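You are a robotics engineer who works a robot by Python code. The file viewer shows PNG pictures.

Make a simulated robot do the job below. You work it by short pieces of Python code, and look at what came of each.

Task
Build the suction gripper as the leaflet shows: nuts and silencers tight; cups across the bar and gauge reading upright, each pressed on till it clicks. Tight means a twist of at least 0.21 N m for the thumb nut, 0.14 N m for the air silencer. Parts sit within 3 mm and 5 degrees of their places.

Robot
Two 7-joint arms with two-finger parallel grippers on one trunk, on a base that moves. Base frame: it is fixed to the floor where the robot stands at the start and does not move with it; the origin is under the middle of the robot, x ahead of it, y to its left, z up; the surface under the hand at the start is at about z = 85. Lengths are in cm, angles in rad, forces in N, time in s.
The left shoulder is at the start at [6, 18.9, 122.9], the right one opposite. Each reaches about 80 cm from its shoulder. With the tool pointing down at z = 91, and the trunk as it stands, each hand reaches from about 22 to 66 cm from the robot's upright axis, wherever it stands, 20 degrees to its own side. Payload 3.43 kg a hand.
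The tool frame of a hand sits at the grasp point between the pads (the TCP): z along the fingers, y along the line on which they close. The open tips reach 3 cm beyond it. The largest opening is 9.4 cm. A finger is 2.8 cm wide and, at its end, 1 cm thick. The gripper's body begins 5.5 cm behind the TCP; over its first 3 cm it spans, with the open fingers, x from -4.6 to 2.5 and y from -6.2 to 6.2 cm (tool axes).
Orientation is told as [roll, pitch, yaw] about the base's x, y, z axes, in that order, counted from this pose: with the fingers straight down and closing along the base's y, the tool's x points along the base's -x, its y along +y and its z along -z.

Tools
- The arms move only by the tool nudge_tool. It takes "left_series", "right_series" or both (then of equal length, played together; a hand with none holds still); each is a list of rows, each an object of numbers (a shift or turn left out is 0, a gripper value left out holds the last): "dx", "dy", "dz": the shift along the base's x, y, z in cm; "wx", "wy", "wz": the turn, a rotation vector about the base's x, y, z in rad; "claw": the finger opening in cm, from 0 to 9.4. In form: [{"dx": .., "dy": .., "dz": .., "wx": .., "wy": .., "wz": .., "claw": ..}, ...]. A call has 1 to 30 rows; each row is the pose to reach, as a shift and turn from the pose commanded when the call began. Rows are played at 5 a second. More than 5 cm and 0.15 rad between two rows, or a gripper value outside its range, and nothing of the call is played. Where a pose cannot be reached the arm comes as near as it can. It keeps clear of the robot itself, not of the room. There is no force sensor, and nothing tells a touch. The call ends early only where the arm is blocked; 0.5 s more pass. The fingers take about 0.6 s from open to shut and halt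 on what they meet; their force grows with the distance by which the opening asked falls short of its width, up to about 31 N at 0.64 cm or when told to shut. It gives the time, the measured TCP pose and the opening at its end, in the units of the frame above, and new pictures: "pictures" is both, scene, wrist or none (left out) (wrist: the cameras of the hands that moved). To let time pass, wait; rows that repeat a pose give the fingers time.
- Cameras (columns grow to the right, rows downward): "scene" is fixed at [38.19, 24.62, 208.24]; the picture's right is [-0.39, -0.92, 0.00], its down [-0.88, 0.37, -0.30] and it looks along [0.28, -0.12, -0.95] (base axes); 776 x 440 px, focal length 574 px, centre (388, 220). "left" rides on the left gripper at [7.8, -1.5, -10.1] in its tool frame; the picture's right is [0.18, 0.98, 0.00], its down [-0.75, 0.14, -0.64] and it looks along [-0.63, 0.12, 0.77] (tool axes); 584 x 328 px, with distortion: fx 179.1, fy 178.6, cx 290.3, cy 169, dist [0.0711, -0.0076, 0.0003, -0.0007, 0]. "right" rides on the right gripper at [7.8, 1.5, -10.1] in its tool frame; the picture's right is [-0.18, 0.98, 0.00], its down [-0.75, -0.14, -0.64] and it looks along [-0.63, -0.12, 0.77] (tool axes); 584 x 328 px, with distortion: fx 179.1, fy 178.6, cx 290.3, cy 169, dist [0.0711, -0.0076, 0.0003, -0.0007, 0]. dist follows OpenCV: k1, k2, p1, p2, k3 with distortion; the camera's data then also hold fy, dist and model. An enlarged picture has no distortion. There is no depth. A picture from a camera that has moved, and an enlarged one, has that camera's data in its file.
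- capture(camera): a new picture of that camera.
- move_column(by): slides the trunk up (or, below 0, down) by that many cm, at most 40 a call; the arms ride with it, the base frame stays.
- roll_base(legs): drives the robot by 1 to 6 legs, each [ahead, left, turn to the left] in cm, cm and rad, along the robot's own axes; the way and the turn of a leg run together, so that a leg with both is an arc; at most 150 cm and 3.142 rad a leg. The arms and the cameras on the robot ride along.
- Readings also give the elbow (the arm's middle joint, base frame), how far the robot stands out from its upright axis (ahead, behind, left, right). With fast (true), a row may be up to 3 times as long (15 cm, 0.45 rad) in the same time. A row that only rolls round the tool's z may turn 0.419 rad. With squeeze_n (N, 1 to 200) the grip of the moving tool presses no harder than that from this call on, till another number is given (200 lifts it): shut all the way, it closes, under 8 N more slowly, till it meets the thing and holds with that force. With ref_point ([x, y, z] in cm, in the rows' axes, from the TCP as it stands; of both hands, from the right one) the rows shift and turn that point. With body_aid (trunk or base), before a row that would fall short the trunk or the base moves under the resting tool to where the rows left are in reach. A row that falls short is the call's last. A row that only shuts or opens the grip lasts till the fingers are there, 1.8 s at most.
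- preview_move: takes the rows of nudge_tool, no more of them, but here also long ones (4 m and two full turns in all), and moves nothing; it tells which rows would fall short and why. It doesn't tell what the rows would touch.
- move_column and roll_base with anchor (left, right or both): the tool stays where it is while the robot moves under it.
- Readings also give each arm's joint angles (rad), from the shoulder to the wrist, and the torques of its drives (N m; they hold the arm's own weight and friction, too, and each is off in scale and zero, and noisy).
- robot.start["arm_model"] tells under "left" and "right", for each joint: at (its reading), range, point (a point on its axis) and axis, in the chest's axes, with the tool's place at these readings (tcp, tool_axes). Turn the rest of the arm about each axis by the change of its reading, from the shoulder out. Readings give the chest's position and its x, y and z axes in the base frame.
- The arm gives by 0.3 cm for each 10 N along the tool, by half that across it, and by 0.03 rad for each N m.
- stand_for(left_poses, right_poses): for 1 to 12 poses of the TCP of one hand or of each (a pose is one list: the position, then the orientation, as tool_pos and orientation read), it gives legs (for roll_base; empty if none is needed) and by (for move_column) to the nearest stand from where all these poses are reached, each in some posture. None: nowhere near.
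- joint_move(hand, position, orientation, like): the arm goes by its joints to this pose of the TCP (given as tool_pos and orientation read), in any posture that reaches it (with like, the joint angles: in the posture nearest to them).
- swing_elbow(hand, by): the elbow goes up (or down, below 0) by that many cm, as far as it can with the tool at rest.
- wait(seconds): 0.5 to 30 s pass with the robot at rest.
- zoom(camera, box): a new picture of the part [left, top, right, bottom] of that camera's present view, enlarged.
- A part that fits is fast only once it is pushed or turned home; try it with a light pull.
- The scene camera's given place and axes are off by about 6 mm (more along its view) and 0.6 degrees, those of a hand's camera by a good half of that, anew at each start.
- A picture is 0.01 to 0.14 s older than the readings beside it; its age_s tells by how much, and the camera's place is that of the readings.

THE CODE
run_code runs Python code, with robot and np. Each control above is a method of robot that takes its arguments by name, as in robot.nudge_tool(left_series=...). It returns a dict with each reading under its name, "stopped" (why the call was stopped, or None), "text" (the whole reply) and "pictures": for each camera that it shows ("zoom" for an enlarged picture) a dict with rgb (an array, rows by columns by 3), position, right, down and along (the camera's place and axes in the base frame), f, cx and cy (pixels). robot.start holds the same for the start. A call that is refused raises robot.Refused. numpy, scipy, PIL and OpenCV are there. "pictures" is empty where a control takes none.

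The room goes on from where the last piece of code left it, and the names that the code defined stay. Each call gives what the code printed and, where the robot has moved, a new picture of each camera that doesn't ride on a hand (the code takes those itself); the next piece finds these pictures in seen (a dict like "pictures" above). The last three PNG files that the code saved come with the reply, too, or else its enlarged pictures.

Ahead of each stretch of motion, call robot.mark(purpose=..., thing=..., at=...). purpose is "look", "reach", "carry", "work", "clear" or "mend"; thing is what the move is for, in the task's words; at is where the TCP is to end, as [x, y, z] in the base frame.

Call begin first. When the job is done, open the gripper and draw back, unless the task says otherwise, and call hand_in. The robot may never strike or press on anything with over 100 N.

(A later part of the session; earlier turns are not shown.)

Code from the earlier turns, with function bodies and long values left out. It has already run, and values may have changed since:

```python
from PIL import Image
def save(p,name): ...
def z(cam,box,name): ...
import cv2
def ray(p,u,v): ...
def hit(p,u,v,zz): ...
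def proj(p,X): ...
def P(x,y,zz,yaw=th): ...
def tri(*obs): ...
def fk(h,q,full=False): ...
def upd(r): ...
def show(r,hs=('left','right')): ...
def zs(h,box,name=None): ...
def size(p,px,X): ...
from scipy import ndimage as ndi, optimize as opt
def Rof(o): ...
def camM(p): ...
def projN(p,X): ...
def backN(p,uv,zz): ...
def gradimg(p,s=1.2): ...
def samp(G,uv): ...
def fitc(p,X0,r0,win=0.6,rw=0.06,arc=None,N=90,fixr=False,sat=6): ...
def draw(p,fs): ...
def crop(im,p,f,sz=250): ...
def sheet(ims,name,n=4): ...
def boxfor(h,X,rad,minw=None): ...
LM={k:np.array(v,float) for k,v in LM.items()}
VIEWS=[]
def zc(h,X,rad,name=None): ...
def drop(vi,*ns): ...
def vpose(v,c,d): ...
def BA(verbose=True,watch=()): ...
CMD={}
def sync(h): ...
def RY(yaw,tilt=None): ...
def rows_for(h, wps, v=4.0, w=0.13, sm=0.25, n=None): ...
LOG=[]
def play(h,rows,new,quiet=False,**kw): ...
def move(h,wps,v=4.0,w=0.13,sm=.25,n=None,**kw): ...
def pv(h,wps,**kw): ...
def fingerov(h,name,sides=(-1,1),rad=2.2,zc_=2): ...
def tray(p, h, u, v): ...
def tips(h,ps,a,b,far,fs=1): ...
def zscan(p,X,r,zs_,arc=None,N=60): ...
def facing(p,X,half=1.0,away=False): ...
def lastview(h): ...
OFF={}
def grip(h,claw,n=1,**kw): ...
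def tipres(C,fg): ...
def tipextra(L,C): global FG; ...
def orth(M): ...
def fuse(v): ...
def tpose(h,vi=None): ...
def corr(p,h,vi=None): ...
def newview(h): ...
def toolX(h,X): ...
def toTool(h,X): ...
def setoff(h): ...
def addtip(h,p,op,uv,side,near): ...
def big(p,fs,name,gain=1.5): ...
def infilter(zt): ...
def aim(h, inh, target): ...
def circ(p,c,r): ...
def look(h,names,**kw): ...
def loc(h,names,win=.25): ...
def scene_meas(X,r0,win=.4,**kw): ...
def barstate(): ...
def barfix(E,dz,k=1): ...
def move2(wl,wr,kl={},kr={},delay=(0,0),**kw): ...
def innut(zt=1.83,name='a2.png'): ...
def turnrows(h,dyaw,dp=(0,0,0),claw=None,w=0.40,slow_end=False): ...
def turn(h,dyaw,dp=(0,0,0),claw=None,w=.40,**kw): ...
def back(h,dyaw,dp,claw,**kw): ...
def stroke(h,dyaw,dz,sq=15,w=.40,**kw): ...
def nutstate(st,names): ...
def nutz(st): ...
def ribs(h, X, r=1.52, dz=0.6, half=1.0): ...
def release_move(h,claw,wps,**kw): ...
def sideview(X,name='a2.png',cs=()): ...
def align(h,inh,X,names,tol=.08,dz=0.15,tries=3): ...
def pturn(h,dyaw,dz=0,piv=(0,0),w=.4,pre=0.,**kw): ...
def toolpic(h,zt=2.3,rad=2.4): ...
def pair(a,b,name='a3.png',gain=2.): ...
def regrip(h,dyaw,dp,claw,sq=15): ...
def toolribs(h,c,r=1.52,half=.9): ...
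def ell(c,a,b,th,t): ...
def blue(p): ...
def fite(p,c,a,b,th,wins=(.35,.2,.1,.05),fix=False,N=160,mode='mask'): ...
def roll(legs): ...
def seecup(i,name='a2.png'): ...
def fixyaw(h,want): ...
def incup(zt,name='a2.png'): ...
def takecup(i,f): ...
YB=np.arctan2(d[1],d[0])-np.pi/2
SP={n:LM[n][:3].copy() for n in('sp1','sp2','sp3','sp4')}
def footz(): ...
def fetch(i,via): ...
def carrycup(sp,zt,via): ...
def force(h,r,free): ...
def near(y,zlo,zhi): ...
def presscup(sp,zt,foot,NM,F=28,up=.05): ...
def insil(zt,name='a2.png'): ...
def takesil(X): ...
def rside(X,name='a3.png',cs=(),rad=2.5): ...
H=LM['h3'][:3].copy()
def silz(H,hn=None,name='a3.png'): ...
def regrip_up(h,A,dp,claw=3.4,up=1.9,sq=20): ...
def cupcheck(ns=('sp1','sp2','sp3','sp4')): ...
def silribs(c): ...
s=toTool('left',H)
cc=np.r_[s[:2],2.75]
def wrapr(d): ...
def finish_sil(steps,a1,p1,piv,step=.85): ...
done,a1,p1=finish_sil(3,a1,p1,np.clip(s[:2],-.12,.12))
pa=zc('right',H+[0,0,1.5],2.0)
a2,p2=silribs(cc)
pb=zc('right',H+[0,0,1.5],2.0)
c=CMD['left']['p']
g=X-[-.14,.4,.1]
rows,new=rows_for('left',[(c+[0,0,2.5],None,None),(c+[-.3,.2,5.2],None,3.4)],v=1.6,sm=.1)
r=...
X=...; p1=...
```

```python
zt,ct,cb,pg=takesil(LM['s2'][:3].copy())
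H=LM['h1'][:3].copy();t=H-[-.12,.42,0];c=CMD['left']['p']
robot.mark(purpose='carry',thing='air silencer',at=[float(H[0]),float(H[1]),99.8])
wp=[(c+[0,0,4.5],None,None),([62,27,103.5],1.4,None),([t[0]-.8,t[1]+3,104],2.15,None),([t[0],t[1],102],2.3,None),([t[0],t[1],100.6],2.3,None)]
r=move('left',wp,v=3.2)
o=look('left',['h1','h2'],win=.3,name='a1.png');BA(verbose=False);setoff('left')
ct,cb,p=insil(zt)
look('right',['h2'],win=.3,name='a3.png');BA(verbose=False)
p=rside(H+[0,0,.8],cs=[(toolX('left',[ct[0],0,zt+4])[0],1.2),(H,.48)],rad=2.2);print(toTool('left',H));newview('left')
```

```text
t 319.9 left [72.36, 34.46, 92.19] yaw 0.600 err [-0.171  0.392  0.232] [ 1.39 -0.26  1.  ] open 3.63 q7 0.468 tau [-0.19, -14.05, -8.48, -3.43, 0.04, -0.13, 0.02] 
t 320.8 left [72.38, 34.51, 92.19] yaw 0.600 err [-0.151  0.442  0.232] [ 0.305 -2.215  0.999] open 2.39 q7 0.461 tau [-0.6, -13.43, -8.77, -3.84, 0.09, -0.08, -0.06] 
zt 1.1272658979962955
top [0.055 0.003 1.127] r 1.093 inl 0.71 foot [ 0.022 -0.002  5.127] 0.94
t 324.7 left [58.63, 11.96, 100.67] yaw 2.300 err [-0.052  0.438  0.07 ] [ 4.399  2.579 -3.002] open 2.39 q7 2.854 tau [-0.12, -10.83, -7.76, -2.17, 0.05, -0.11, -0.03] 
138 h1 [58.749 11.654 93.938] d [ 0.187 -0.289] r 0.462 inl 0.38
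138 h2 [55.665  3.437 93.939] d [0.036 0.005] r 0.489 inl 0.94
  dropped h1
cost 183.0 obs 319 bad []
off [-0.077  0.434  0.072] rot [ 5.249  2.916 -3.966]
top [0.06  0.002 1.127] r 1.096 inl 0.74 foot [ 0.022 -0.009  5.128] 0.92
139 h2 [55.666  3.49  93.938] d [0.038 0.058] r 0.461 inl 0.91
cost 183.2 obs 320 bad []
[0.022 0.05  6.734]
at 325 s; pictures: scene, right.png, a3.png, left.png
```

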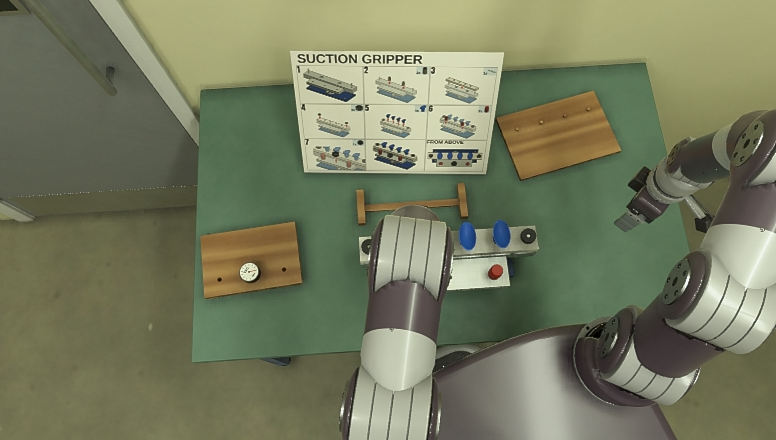

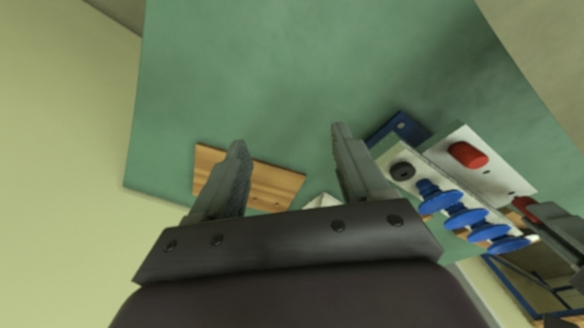

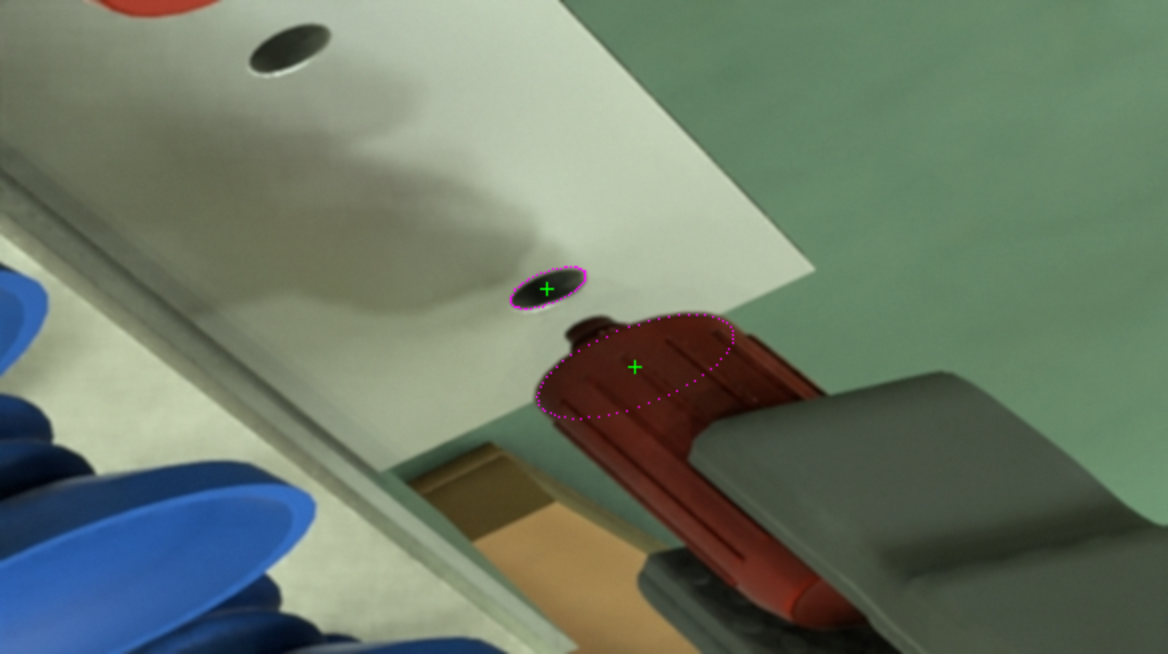

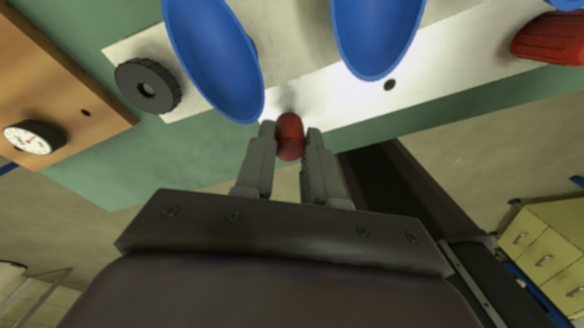

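```python
tip=np.array([.06,0,zt+4.75]);NM=['h2']
g=aim('left',tip,H+[0,0,.18])
r=move('left',[(g,None,None)],n=3);loc('left',NM,win=.2)
ok=align('left',tip,H,NM,tol=.1,dz=.15,tries=2)
if ok:
    robot.mark(purpose='work',thing='air silencer',at=[float(H[0]),float(H[1]),99.1])
    free=[l[3] for l in LOG if l[0]=='left'][-2:]
    g=aim('left',tip,H-[0,0,.43]);c=CMD['left']['p'];g[:2]=c[:2]+.6*(g[:2]-c[:2])
    r=move('left',[(g,None,None)],n=4);print(force('left',r,free))
    loc('left',NM,win=.2);print('hole in tool',toTool('left',H),tip);ct,cb,p0=insil(zt);silz(H)
```

```text
t 325.5 left [58.46, 11.81, 100.01] yaw 2.300 err [-0.157  0.287  0.087] [ 5.729  1.086 -3.007] open 2.39 q7 2.859 tau [0.04, -10.74, -7.92, -2.55, 0.18, -0.1, -0.08] 
cost 184.1 obs 321 bad []
off [-0.189  0.36   0.129] rot [ 5.604  1.836 -5.074]
miss [ 0.017 -0.126  0.237]
t 326.2 left [58.42, 11.89, 99.89] yaw 2.300 err [-0.281  0.31   0.054] [ 5.144  3.247 -2.003] open 2.39 q7 2.854 tau [0.58, -10.97, -7.92, -2.39, 0.11, 0.02, -0.05] 
cost 184.2 obs 322 bad []
off [-0.235  0.355  0.069] rot [ 4.693  3.874 -5.173]
miss [ 0.034 -0.075  0.09 ]
t 327.2 left [58.52, 12.01, 99.62] yaw 2.300 err [-0.228  0.415  0.304] [ 5.144  3.247 -2.003] open 2.39 q7 2.845 tau [0.11, -10.43, -7.84, -2.87, 0.05, -0.6, 0.0] 
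[ 2.169 -0.726 -4.578]
cost 184.5 obs 323 bad []
off [-0.212  0.396  0.266] rot [ 4.704  3.72  -3.691]
hole in tool [0.087 0.015 5.644] [0.06  0.    5.877]
top [ 0.056 -0.004  1.127] r 1.092 inl 0.74 foot [0.03  0.007 5.127] 0.94
foot over shelf [(np.float64(0.6), 0.96), (np.float64(0.06), 0.75)]
at 327 s; pictures: scene, a2.png, right.png, a3.png
```

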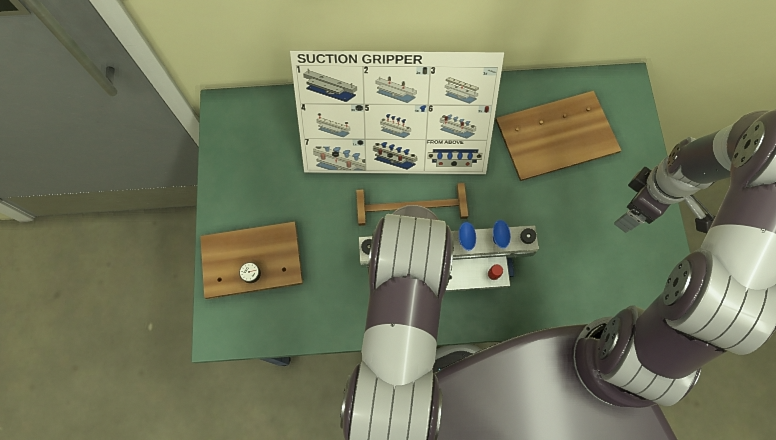

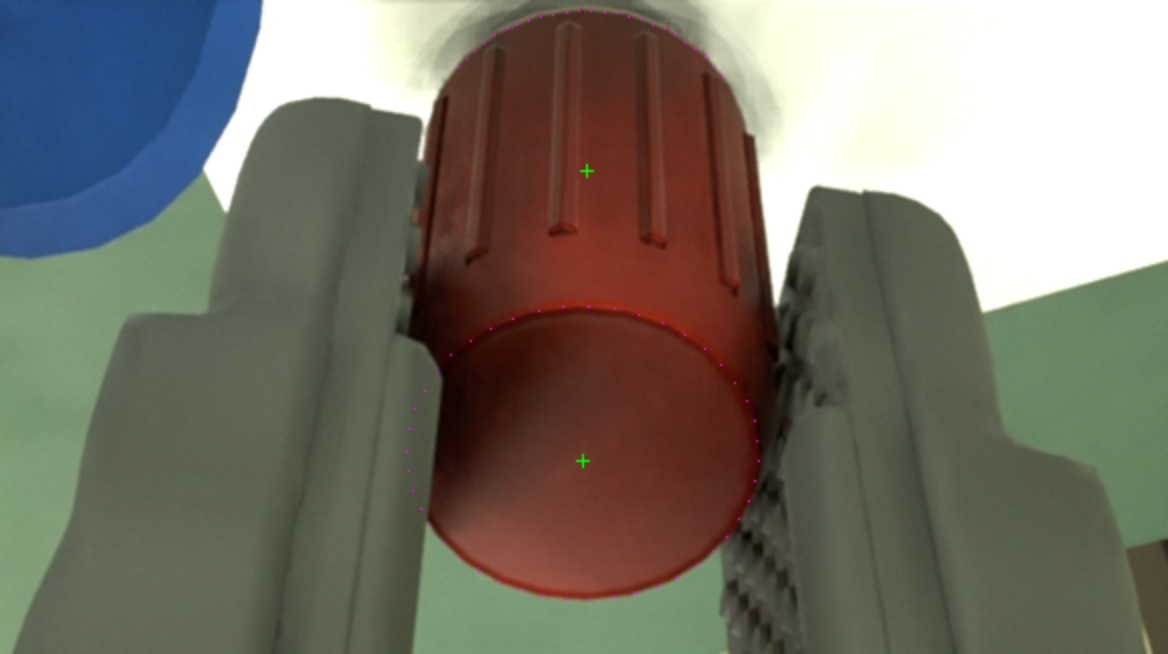

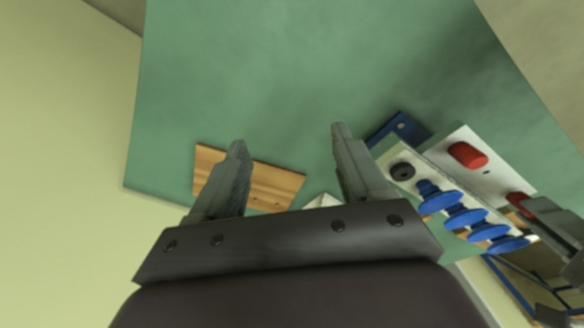

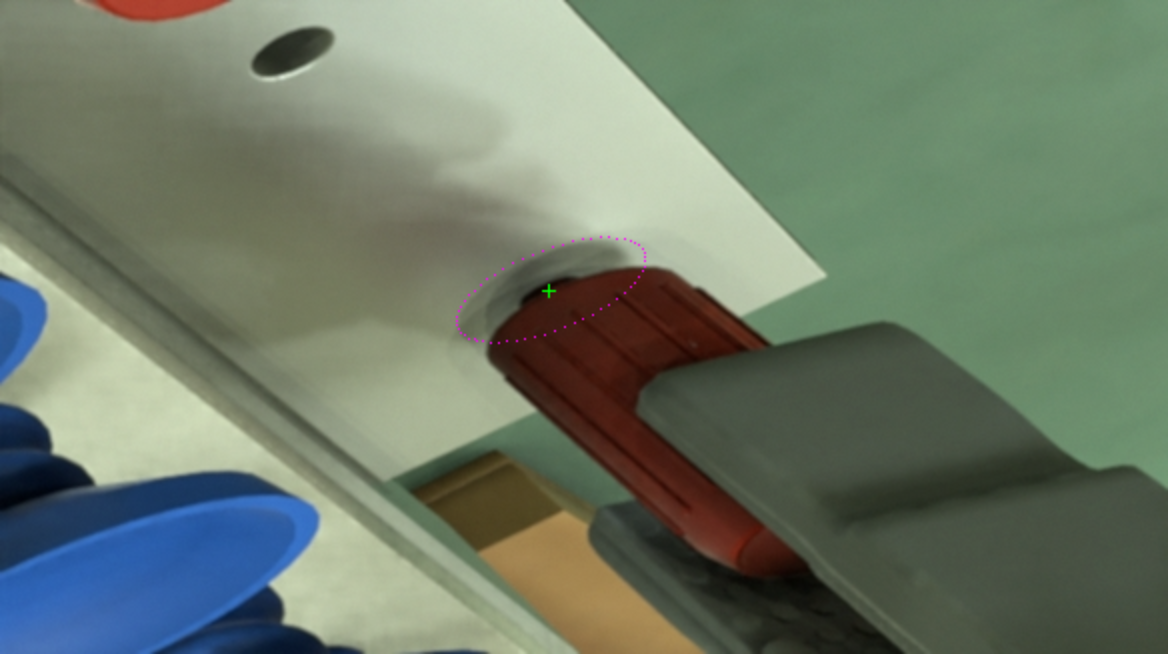

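```python
ims=[];hprev=0.6
r=pturn('left',-5.65,dz=-.11,piv=(.07,0),w=.36);h=silz(H)
if h<hprev-.05:
    for k in range(3):
        regrip_up('left',5.65,(-.03,0,.25) if k==0 else (0,0,0),up=2.1)
        loc('left',NM,win=.2);s=toTool('left',H);print('hole in tool',s);cc=np.r_[s[:2],2.7];a0,p0=silribs(cc)
        r=pturn('left',-5.65,dz=-.11,piv=np.clip(s[:2],-.12,.12));a1,p1=silribs(cc);print('rib shift %.3f'%wrapr(a1-a0));h=silz(H)
        ims+=[np.clip(i['rgb']*1.5,0,255).astype(np.uint8) for i in(p0,p1)]
        if h<.06 or r['left_joint torques'][6]<-.2: break
    sheet(ims,'a2.png',2)
```

```text
t 330.9 left [58.47, 11.96, 99.47] yaw -3.350 err [-0.256  0.403  0.264] [1.595 2.73  2.813] open 2.39 q7 -2.813 tau [0.37, -10.53, -8.82, -4.25, 0.07, -0.67, -0.05] 
foot over shelf [(np.float64(0.5), 0.99), (np.float64(-0.04), 0.75)]
t 336.3 left [58.45, 12.01, 99.54] yaw 2.300 err [-0.246  0.453  0.084] [4.981 0.435 2.994] open 2.39 q7 2.855 tau [-0.88, -11.59, -8.73, -3.44, 0.14, -0.29, -0.02] 
cost 185.7 obs 324 bad []
off [-0.173  0.378  0.005] rot [4.405 0.927 1.866]
hole in tool [ 0.042 -0.021  5.524]
t 339.8 left [58.52, 11.95, 99.35] yaw -3.350 err [-0.175  0.422  0.004] [-0.712  6.284 -1.179] open 2.39 q7 -2.826 tau [0.57, -12.06, -9.0, -3.9, 0.07, -0.6, -0.03] 
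rib shift 0.007
foot over shelf [(np.float64(0.38), 0.99), (np.float64(0.0), 0.67)]
t 345.1 left [58.52, 11.9, 99.42] yaw 2.300 err [-0.175  0.372  0.074] [ 2.079 -0.824  0.999] open 2.39 q7 2.868 tau [-1.24, -10.29, -7.3, -1.51, 0.2, 0.43, -0.08] 
cost 186.7 obs 325 bad []
off [-0.096  0.349  0.041] rot [ 3.372 -1.582  0.659]
hole in tool [-0.065  0.002  5.45 ]
t 348.7 left [58.68, 11.87, 99.27] yaw -3.350 err [-0.034  0.306  0.034] [-0.207 -0.978 -1.185] open 2.39 q7 -2.817 tau [0.6, -10.08, -6.8, -0.71, 0.05, 0.7, -0.01] 
rib shift 0.011
foot over shelf [(np.float64(0.26), 0.99), (np.float64(-0.04), 0.73)]
t 354.2 left [58.63, 11.91, 99.32] yaw 2.300 err [-0.084  0.346  0.084] [0.318 5.648 0.008] open 2.39 q7 2.819 tau [0.6, -11.66, -8.25, -2.61, -0.05, -0.23, 0.01] 
cost 187.0 obs 326 bad []
off [-0.15   0.37   0.055] rot [-0.482  5.151 -0.394]
hole in tool [ 0.008 -0.027  5.353]
t 357.7 left [58.56, 11.87, 99.14] yaw -3.350 err [-0.166  0.319  0.014] [-0.978  0.207 -0.185] open 2.39 q7 -2.831 tau [0.84, -10.34, -7.95, -2.74, -0.08, -0.45, 0.02] 
rib shift 0.020
foot over shelf [(np.float64(0.14), 0.98), (np.float64(-0.02), 0.81)]
at 358 s; pictures: scene, right.png, a3.png, a2.png
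```

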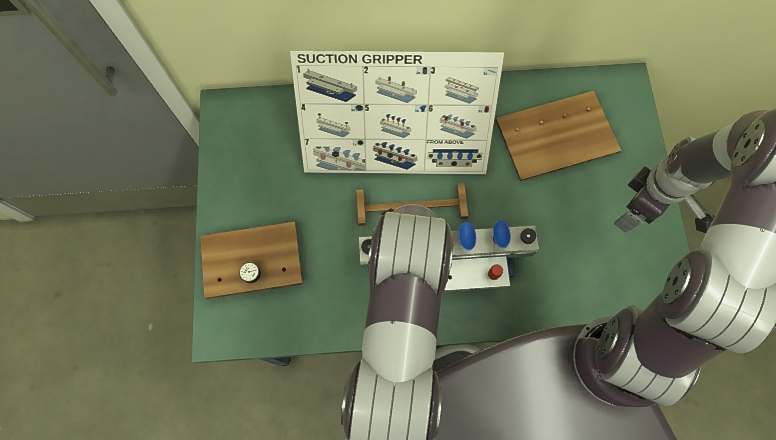

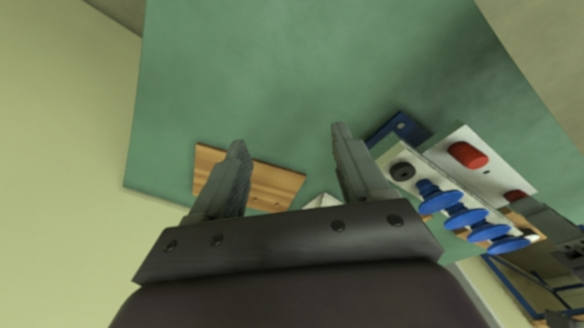

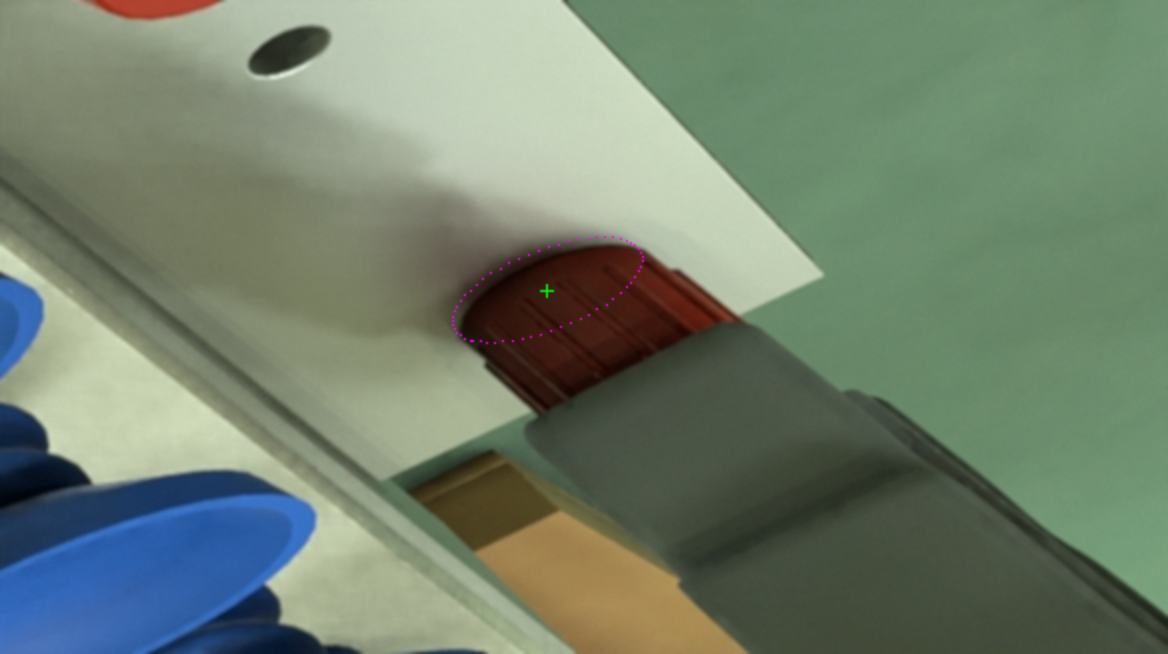

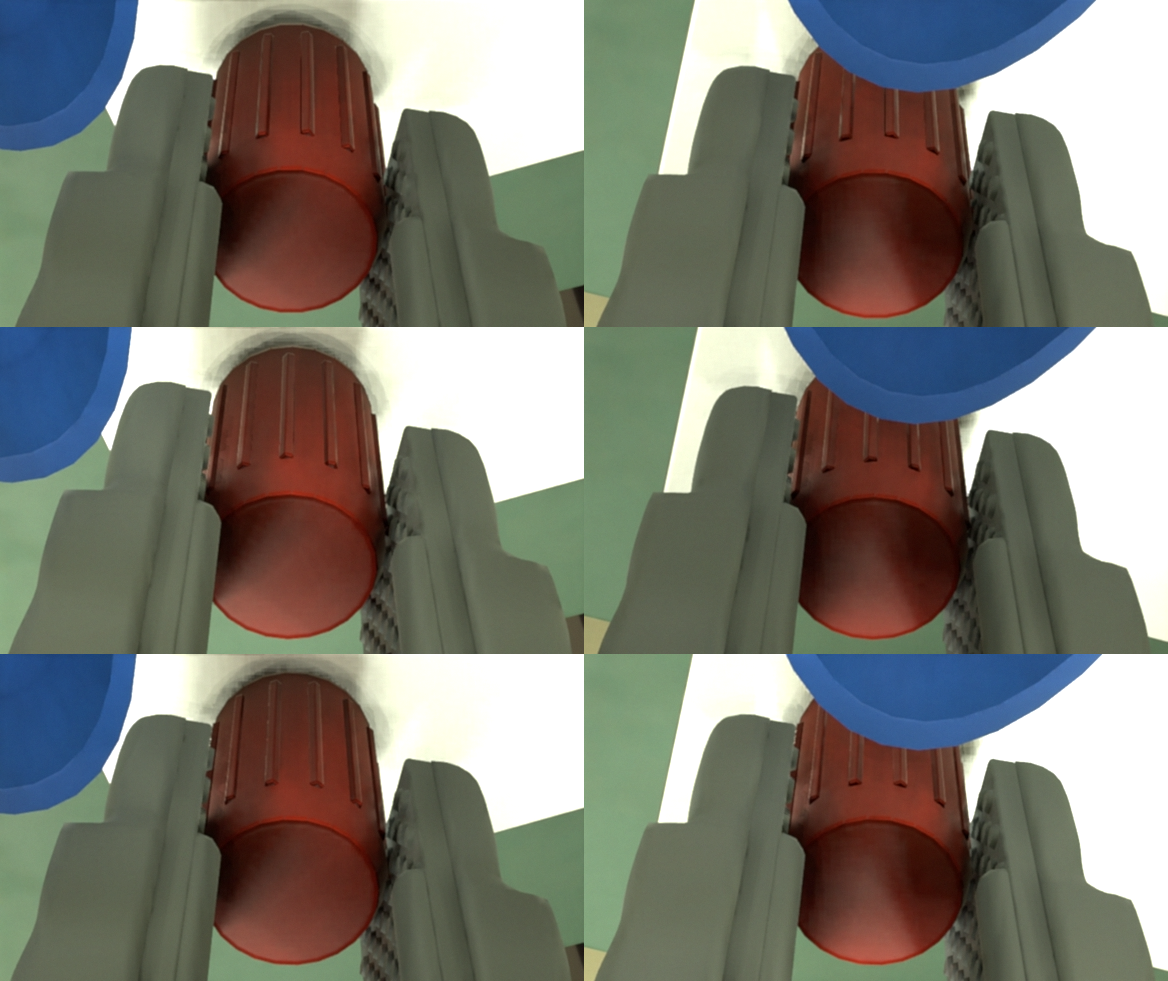

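```python
regrip_up('left',5.65,(0,0,0),up=2.1,sq=26)
loc('left',NM,win=.2);s=toTool('left',H);cc=np.r_[s[:2],2.7];a0,p0=silribs(cc);piv=np.clip(s[:2],-.12,.12)
r=pturn('left',-2.9,dz=-.06,piv=piv,w=.35);a1,p1=silribs(cc);print('rib shift %.3f'%wrapr(a1-a0));silz(H)
if r['left_joint torques'][6]>-.2:
    done,a1,p1=finish_sil(4,a1,p1,piv,step=.67)
silz(H)
```

```text
t 362.8 left [58.59, 11.86, 99.21] yaw 2.300 err [-0.136  0.309  0.084] [4.39  2.594 3.997] open 2.39 q7 2.838 tau [1.2, -11.12, -8.3, -2.64, 0.0, -0.21, -0.04] 
cost 187.7 obs 327 bad []
off [-0.15   0.317  0.047] rot [3.87  2.92  2.746]
t 365.2 left [58.68, 12.08, 99.09] yaw -0.600 err [-0.036  0.422  0.024] [-8.337 -1.577  2.982] open 2.36 q7 -0.129 tau [2.51, -10.16, -7.17, -0.75, -0.35, 0.32, -0.46] 
rib shift 0.076
foot over shelf [(np.float64(0.1), 0.99), (np.float64(0.2), 0.53)]
foot over shelf [(np.float64(0.1), 0.99), (np.float64(0.4), 0.34)]
at 365 s; pictures: scene, left.png, right.png, a3.png
```

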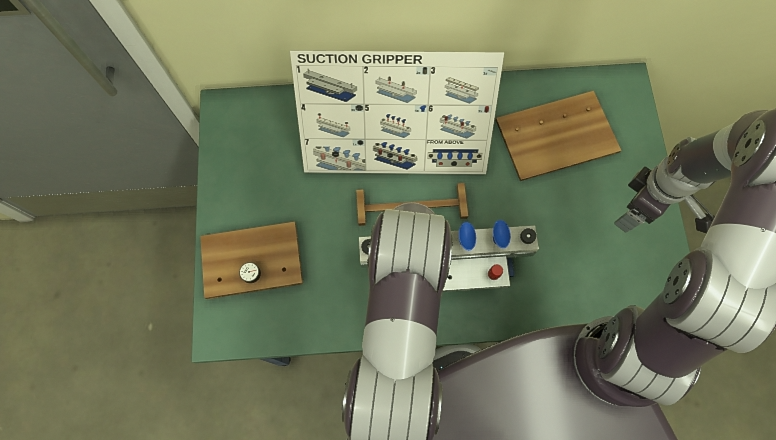

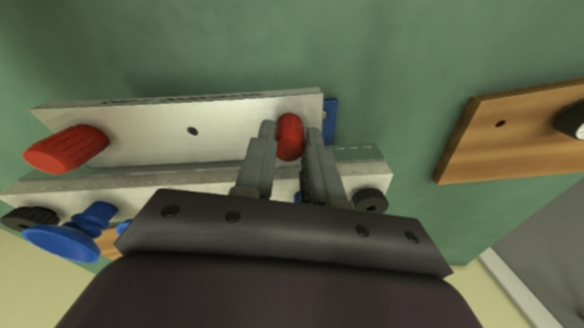

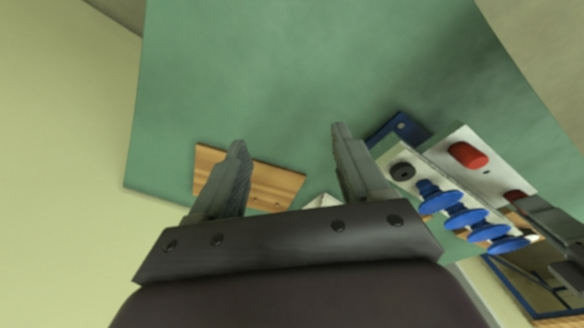

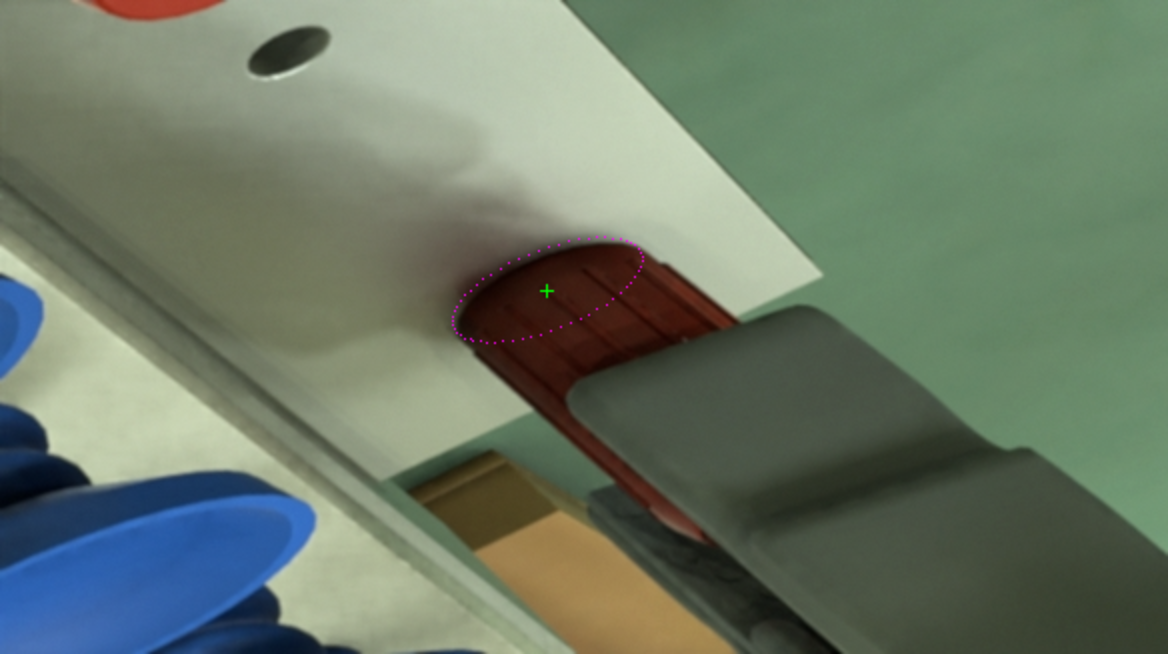

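```python
def dial(p,X,guess,name=None):
    f=fitc(p,X,1.91,win=.35,rw=.03);c=f['c'];a=np.arange(0,2*np.pi,2*np.pi/1440);im=np.asarray(p['rgb'],float)[...,1]
    pr=np.mean([ndi.map_coordinates(im,projN(p,c+r_*np.c_[np.cos(a),np.sin(a),0*a])[:,::-1].T,order=1) for r_ in np.linspace(1.48,1.68,6)*f['r']/1.91],0)
    d=ndi.median_filter(pr,81,mode='wrap')-ndi.gaussian_filter1d(pr,2,mode='wrap');d=np.clip(d,0,None)
    best=(-1,)
    for sp in np.radians([25,26,26.5,27,27.5,28,30]):
        for up in guess+np.arange(-.2,.2,.001):
            s_=np.interp((up+sp*np.arange(-5,6))%(2*np.pi),a,np.sqrt(d)).sum()
            if s_>best[0]: best=(s_,up,sp)
    up=best[1]
    if name:
        u=np.array([np.cos(up),np.sin(up),0]);v=np.array([np.sin(up),-np.cos(up),0]);gx,gy=np.meshgrid(np.linspace(-2.3,2.3,460),np.linspace(2.3,-2.3,460))
        UV=projN(p,c+gx.reshape(-1,1)*v+gy.reshape(-1,1)*u).reshape(460,460,2).astype(np.float32)
        o=cv2.remap(np.asarray(p['rgb']).astype(np.uint8),UV[...,0],UV[...,1],cv2.INTER_CUBIC);o[::4,230]=(255,0,255);o[[165,305],::4]=(255,0,255);Image.fromarray(o).save(name)
    print('dial',c,'r %.3f inl %.2f up %.3f spacing %.1f'%(f['r'],f['inl'],up,np.degrees(best[2])));return c,up
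newview('scene');p=zc('scene',LM['g'][:3],2.5);cg,UP=dial(p,LM['g'][:3],.52,'a1.png')
print(zscan(p,LM['g'][:3],2.05,np.arange(86,90.2,.02),facing(p,LM['g'][:3])),zscan(p,LM['g'][:3],2.05,np.arange(89,90.5,.02),facing(p,LM['g'][:3],1,True)))
```

```text
dial [73.987 41.385 89.623] r 1.914 inl 1.00 up 0.632 spacing 27.0
[(89.54, 0.96), (87.42, 0.9), (86.68, 0.39)] [(89.12, 1.0), (89.66, 0.99)]
at 365 s; pictures: scene.png, a1.png
```

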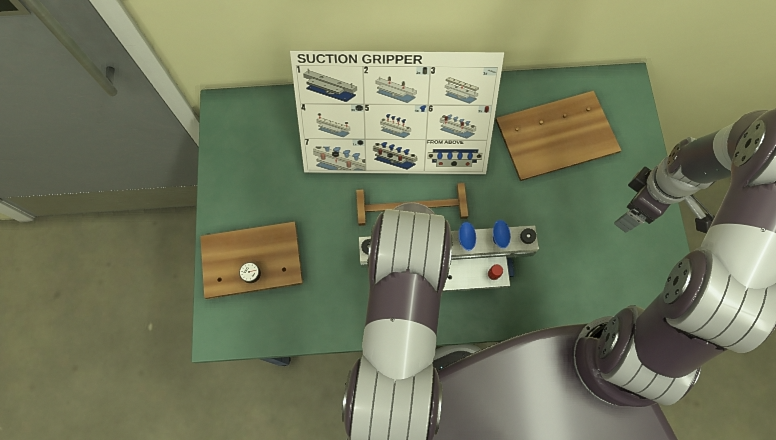

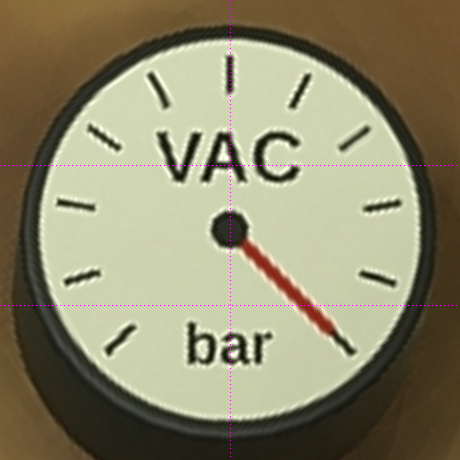

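```python
c=CMD['left']['p'];X=LM['g'][:3].copy();g=X-[-.18,.43,.13]
robot.mark(purpose='clear',thing='air silencer',at=[58.3,12,104.5])
r=release_move('left',3.4,[(c+[0,0,2.5],None,None),(c+[-.3,.3,5.0],None,4)],v=1.8,sm=.1)
robot.mark(purpose='reach',thing='gauge',at=[float(X[0]),float(X[1]),90.7])
r=move('left',[([63,24,104],-.1,5.5),([g[0]-1,g[1]-1.5,98.5],.55,6),([g[0],g[1],93.9],UP,6)],v=3.8)
o=look('left',['g'],win=.3,name='a1.png');BA(verbose=False,watch=('g',));setoff('left')
X=LM['g'][:3].copy();p=zc('left',X,2.8);cg,up2=dial(p,X,UP,'a2.png');print(toTool('left',cg))
print(zscan(p,X,2.05,np.arange(86,90.2,.02),facing(p,X)));big(p,[circ(p,X,2.05)],'a3.png',1.2)
```

```text
t 367.5 left [58.14, 12.41, 104.01] yaw -0.600 err [-0.276  0.452 -0.056] [ 3.605 -0.038  2.997] open 3.95 q7 -0.061 tau [-0.49, -9.69, -8.03, -2.9, -0.01, 0.07, -0.01] 
t 370.3 left [74.06, 41.44, 93.8] yaw 0.632 err [-0.103  0.483 -0.1  ] [0.428 2.796 2.998] open 5.95 q7 0.354 tau [-0.09, -14.67, -9.36, -4.22, 0.0, -0.09, 0.04] 
157 g [74.025 41.334 89.623] d [ 0.042 -0.052] r 1.902 inl 0.99
g [73.987 41.383 89.623] sd [0.021 0.021 0.143]
cost 188.8 obs 328 bad []
off [-0.183  0.503 -0.028] rot [0.286 3.543 2.411]
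dial [73.989 41.378 89.623] r 1.901 inl 1.00 up 0.633 spacing 27.0
[ 0.03  -0.082  4.249]
[(89.58, 0.82), (90.08, 0.79), (87.48, 0.62), (89.74, 0.48)]
at 370 s; pictures: scene, a1.png, a2.png, a3.png
```

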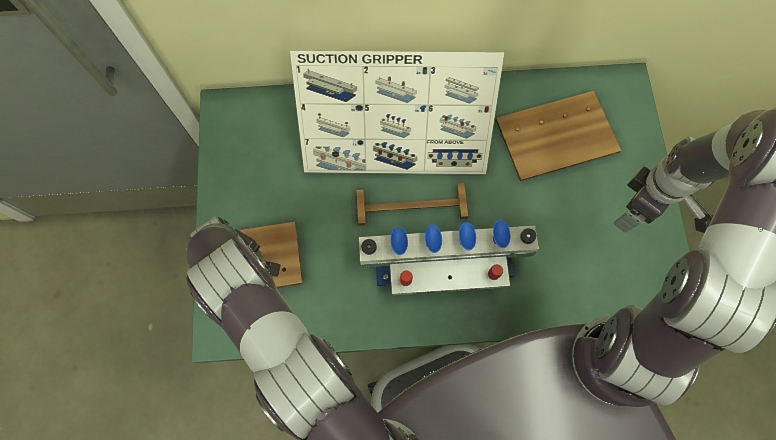

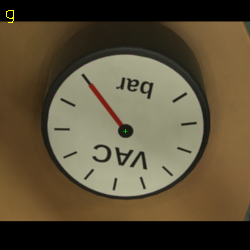

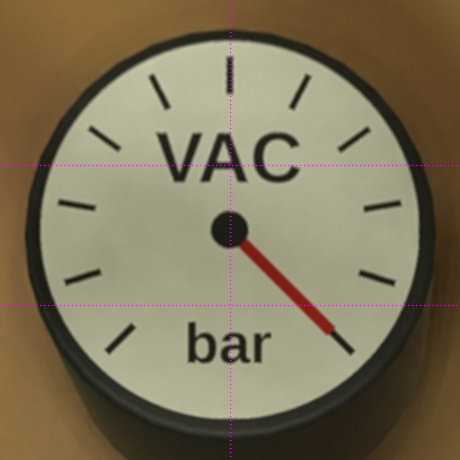

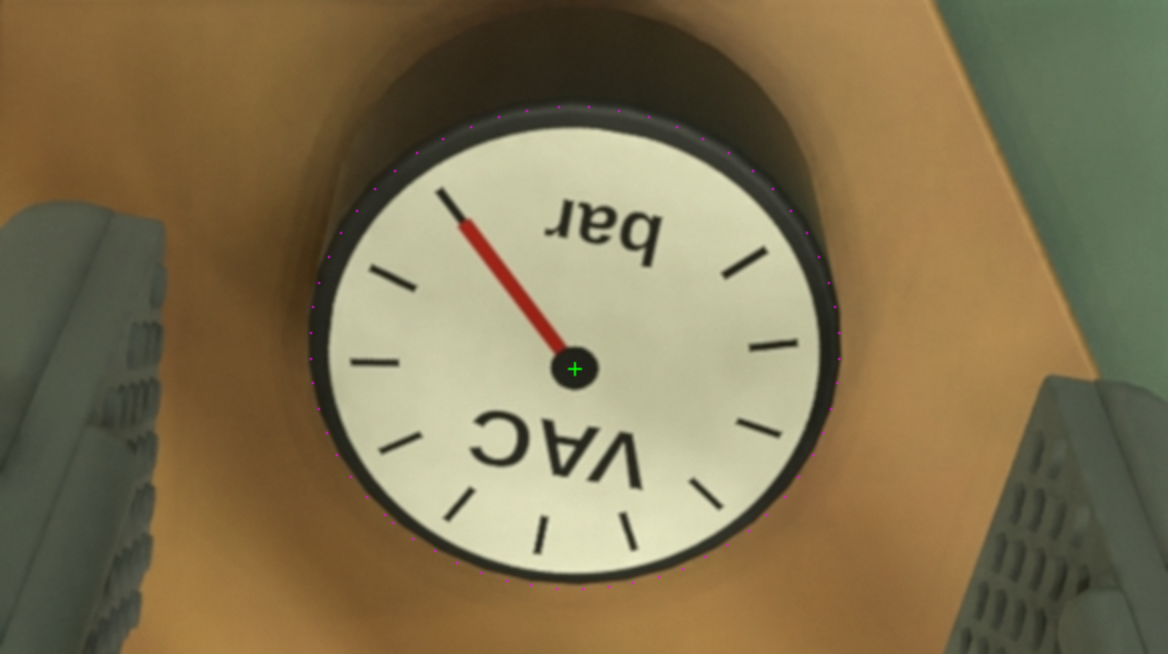

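```python
newview('scene'); newview('left')
p=zc('left',cg,4.5,'a2.png')
```

```text
at 370 s; pictures: scene.png, left.png, a2.png
```

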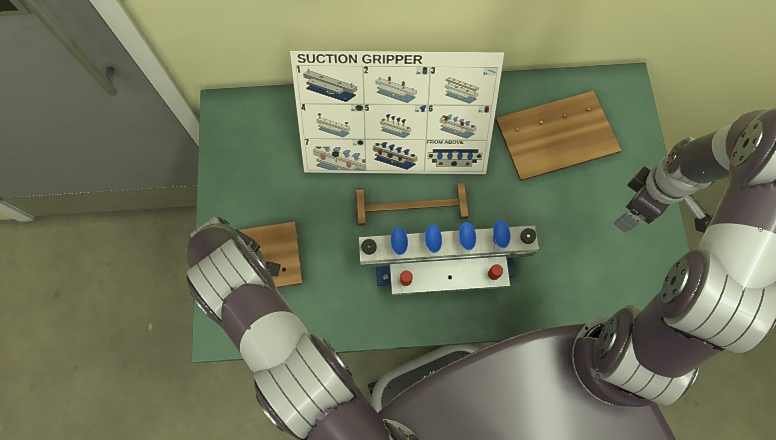

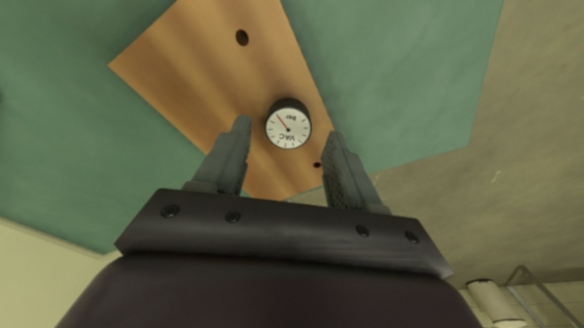

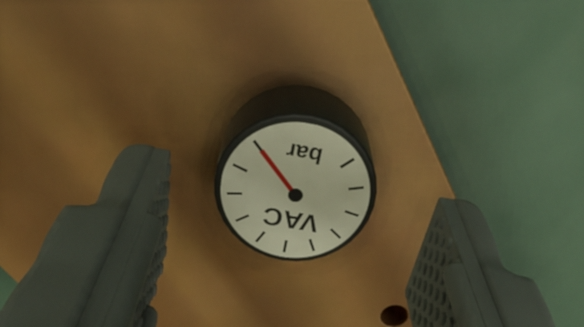

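```python
z=robot.zoom(camera='scene',box=[420,130,500,175])['pictures']['zoom'];Image.fromarray(np.asarray(z['rgb']).astype(np.uint8)).save('a1.png')
z=robot.zoom(camera='scene',box=[298,130,428,178])['pictures']['zoom'];Image.fromarray(np.asarray(z['rgb']).astype(np.uint8)).save('a2.png')
```

```text
at 370 s; pictures: a1.png, a2.png
```

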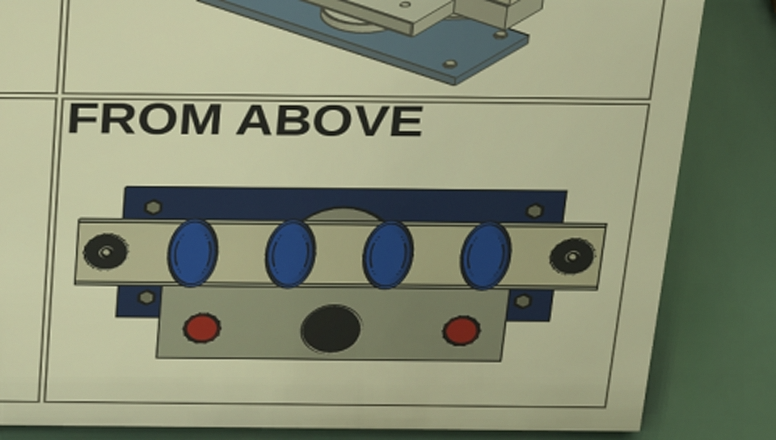

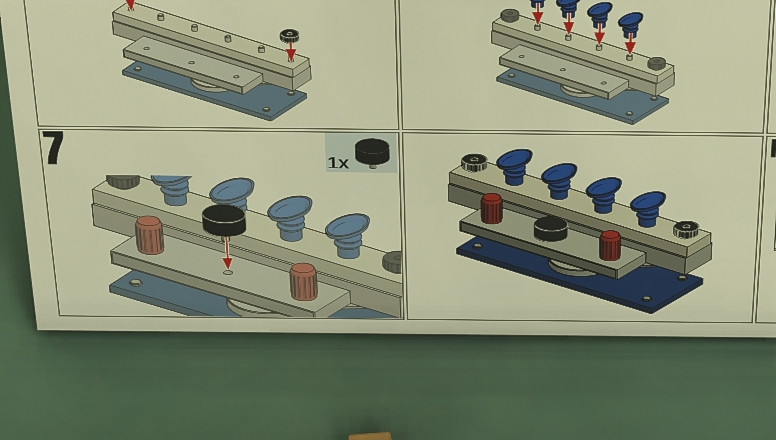

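```python
g=aim('left',[0,0,1.1],cg);print(g)
robot.mark(purpose='reach',thing='gauge',at=[float(x) for x in g+OFF['left']])
r=move('left',[(g,None,5.3)],v=2.0)
newview('left');p=zc('left',cg,4.0,'a1.png');print(toTool('left',cg))
c_,u_=dial(p,cg,UP,'a2.png');print(toTool('left',c_))
```

```text
[74.176 40.874 90.751]
t 371.4 left [74.12, 41.23, 90.73] yaw 0.632 err [-0.056  0.356 -0.021] [-1.184  1.612  3.   ] open 5.36 q7 0.353 tau [-0.25, -14.57, -8.9, -4.05, 0.02, -0.1, -0.01] 
[0.027 0.253 1.178]
dial [74.077 41.282 89.623] r 1.907 inl 1.00 up 0.632 spacing 27.0
[0.013 0.124 1.178]
at 371 s; pictures: scene, left.png, a1.png, a2.png
```

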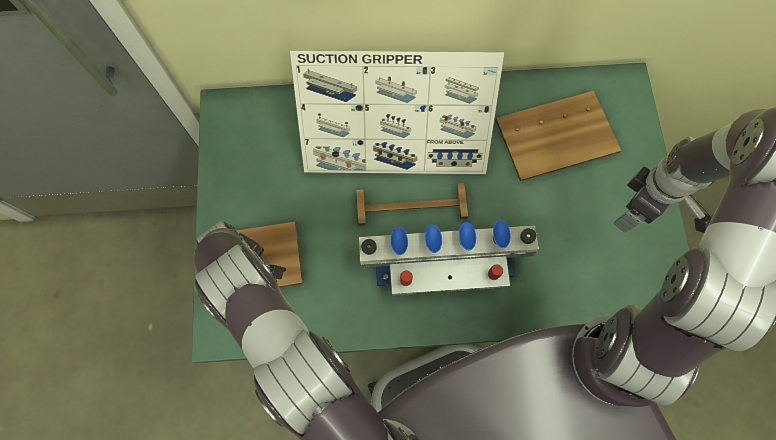

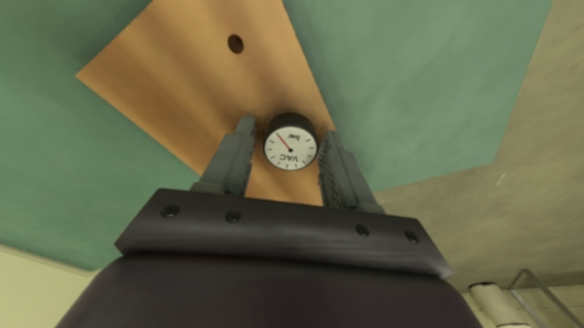

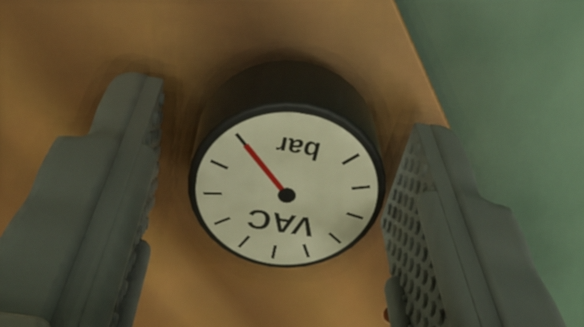

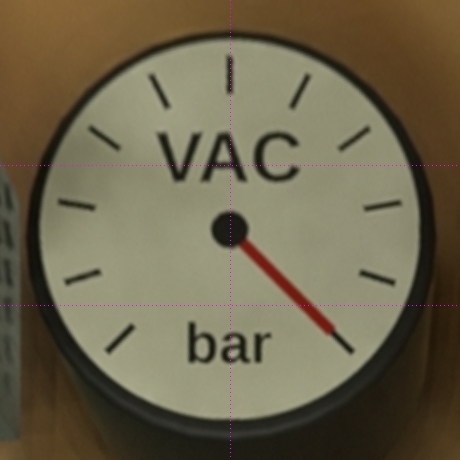

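```python
loc('left',['g'],win=.3);e=toTool('left',c_);print(e, toTool('left',LM['g'][:3]))
R=CMD['left']['R'];g2=CMD['left']['p']+R@np.array([0,0.11,0.0])
r=move('left',[(g2,None,4.6)],n=2)
rfree=r
r=grip('left',0,squeeze_n=25)
newview('left');p=zc('left',cg,4.0,'a1.png')
c_,u_=dial(p,cg,UP,'a2.png');print(toTool('left',c_));print(force('left',r,[rfree]))
```

```text
cost 193.2 obs 329 bad []
off [-0.096  0.4    0.054] rot [-0.668  1.471  0.405]
[-0.004  0.007  1.182] [0.007 0.131 1.181]
t 372.2 left [74.04, 41.45, 90.8] yaw 0.632 err [-0.071  0.487  0.049] [0.428 2.796 2.998] open 4.55 q7 0.349 tau [-0.11, -14.51, -8.9, -4.24, 0.04, 0.0, 0.01] 
t 372.8 left [74.03, 41.48, 90.8] yaw 0.632 err [-0.081  0.517  0.049] [-0.807 -0.591 -0.   ] open 4.04 q7 0.342 tau [-0.26, -14.06, -9.49, -4.73, -0.02, 0.0, 0.03] 
dial [73.997 41.476 89.623] r 1.925 inl 0.96 up 0.624 spacing 27.0
[-0.022 -0.02   1.193]
[0.112 0.322 0.505]
at 373 s; pictures: scene, left.png, a1.png, a2.png
```

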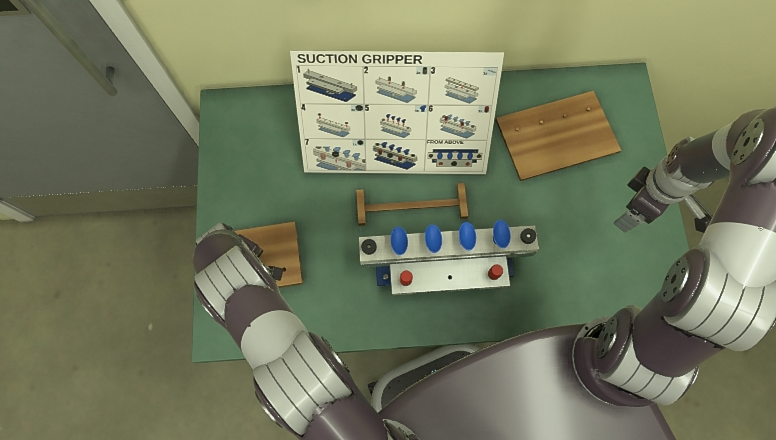

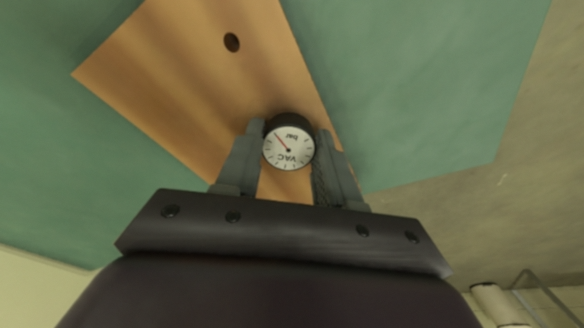

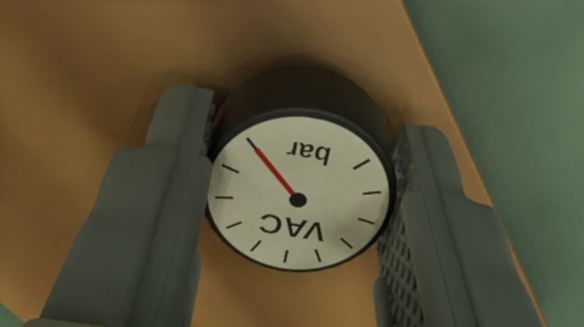

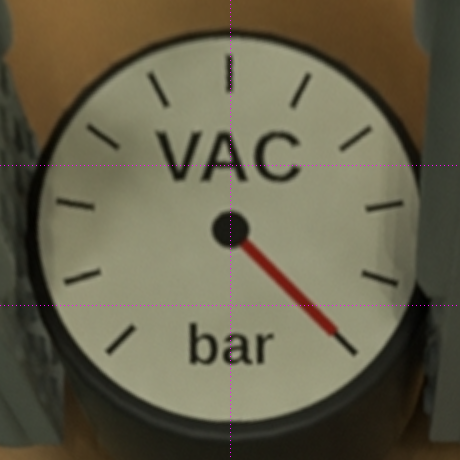

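```python
inhG=toTool('left',c_);dUP=u_-CMD['left']['yaw'];yG=YB-dUP;print(inhG,dUP,yG)
h2=LM['h2'][:3].copy()
# offsets seen earlier with the left hand near the shelf
for i,v in enumerate(VIEWS):
    if v['h']=='left' and np.hypot(*(v['tp'][:2]-LM['h1'][:2]))<8 and i>len(VIEWS)-45:
        t,R=tpose('left',i);print(i,t,'yaw %.2f'%v['cmd']['yaw'],t-v['cmd']['p'],t-v['tp'])
p0=CMD['left']['p']
wps=[(p0+[0,0,5.0],None,None),([69,34,102.5],0.38,None),([59.5,19.5,105],-0.05,None),([55.7,5.5,104.5],yG,None),([h2[0]+.1,h2[1]-.3,103],yG,None),([h2[0]+.1,h2[1]-.3,100.4],yG,None)]
print(pv('left',wps,v=3.5))
```

```text
[-0.022 -0.02   1.193] -0.007999999999999785 -0.32431728809746807
138 [ 58.606  11.951 100.672] yaw 2.30 [-0.076  0.429  0.072] [-0.022 -0.006  0.013]
140 [ 58.427  11.88  100.053] yaw 2.30 [-0.19   0.357  0.13 ] [-0.044  0.026  0.018]
141 [58.465 11.934 99.906] yaw 2.30 [-0.236  0.354  0.07 ] [-0.009  0.011  0.003]
142 [58.536 11.99  99.582] yaw 2.30 [-0.212  0.396  0.266] [ 0.023  0.012 -0.016]
145 [58.525 11.932 99.461] yaw 2.30 [-0.171  0.375  0.005] [ 0.043 -0.044 -0.014]
146 [58.599 11.925 99.369] yaw -3.35 [-0.096  0.397  0.022] [0. 0. 0.]
148 [58.602 11.872 99.387] yaw 2.30 [-0.093  0.344  0.04 ] [ 0.05  -0.023 -0.023]
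149 [58.719 11.909 99.234] yaw -3.35 [ 0.005  0.345 -0.002] [0. 0. 0.]
151 [58.567 11.929 99.291] yaw 2.30 [-0.147  0.366  0.054] [-0.024 -0.003  0.015]
152 [58.631 11.946 99.164] yaw -3.35 [-0.095  0.396  0.038] [0. 0. 0.]
154 [58.578 11.866 99.173] yaw 2.30 [-0.147  0.316  0.046] [-0.003  0.046 -0.009]
155 [58.563 12.09  99.124] yaw -0.60 [-0.153  0.432  0.058] [0. 0. 0.]
17 every row is in reach
None
at 373 s; pictures: scene
```

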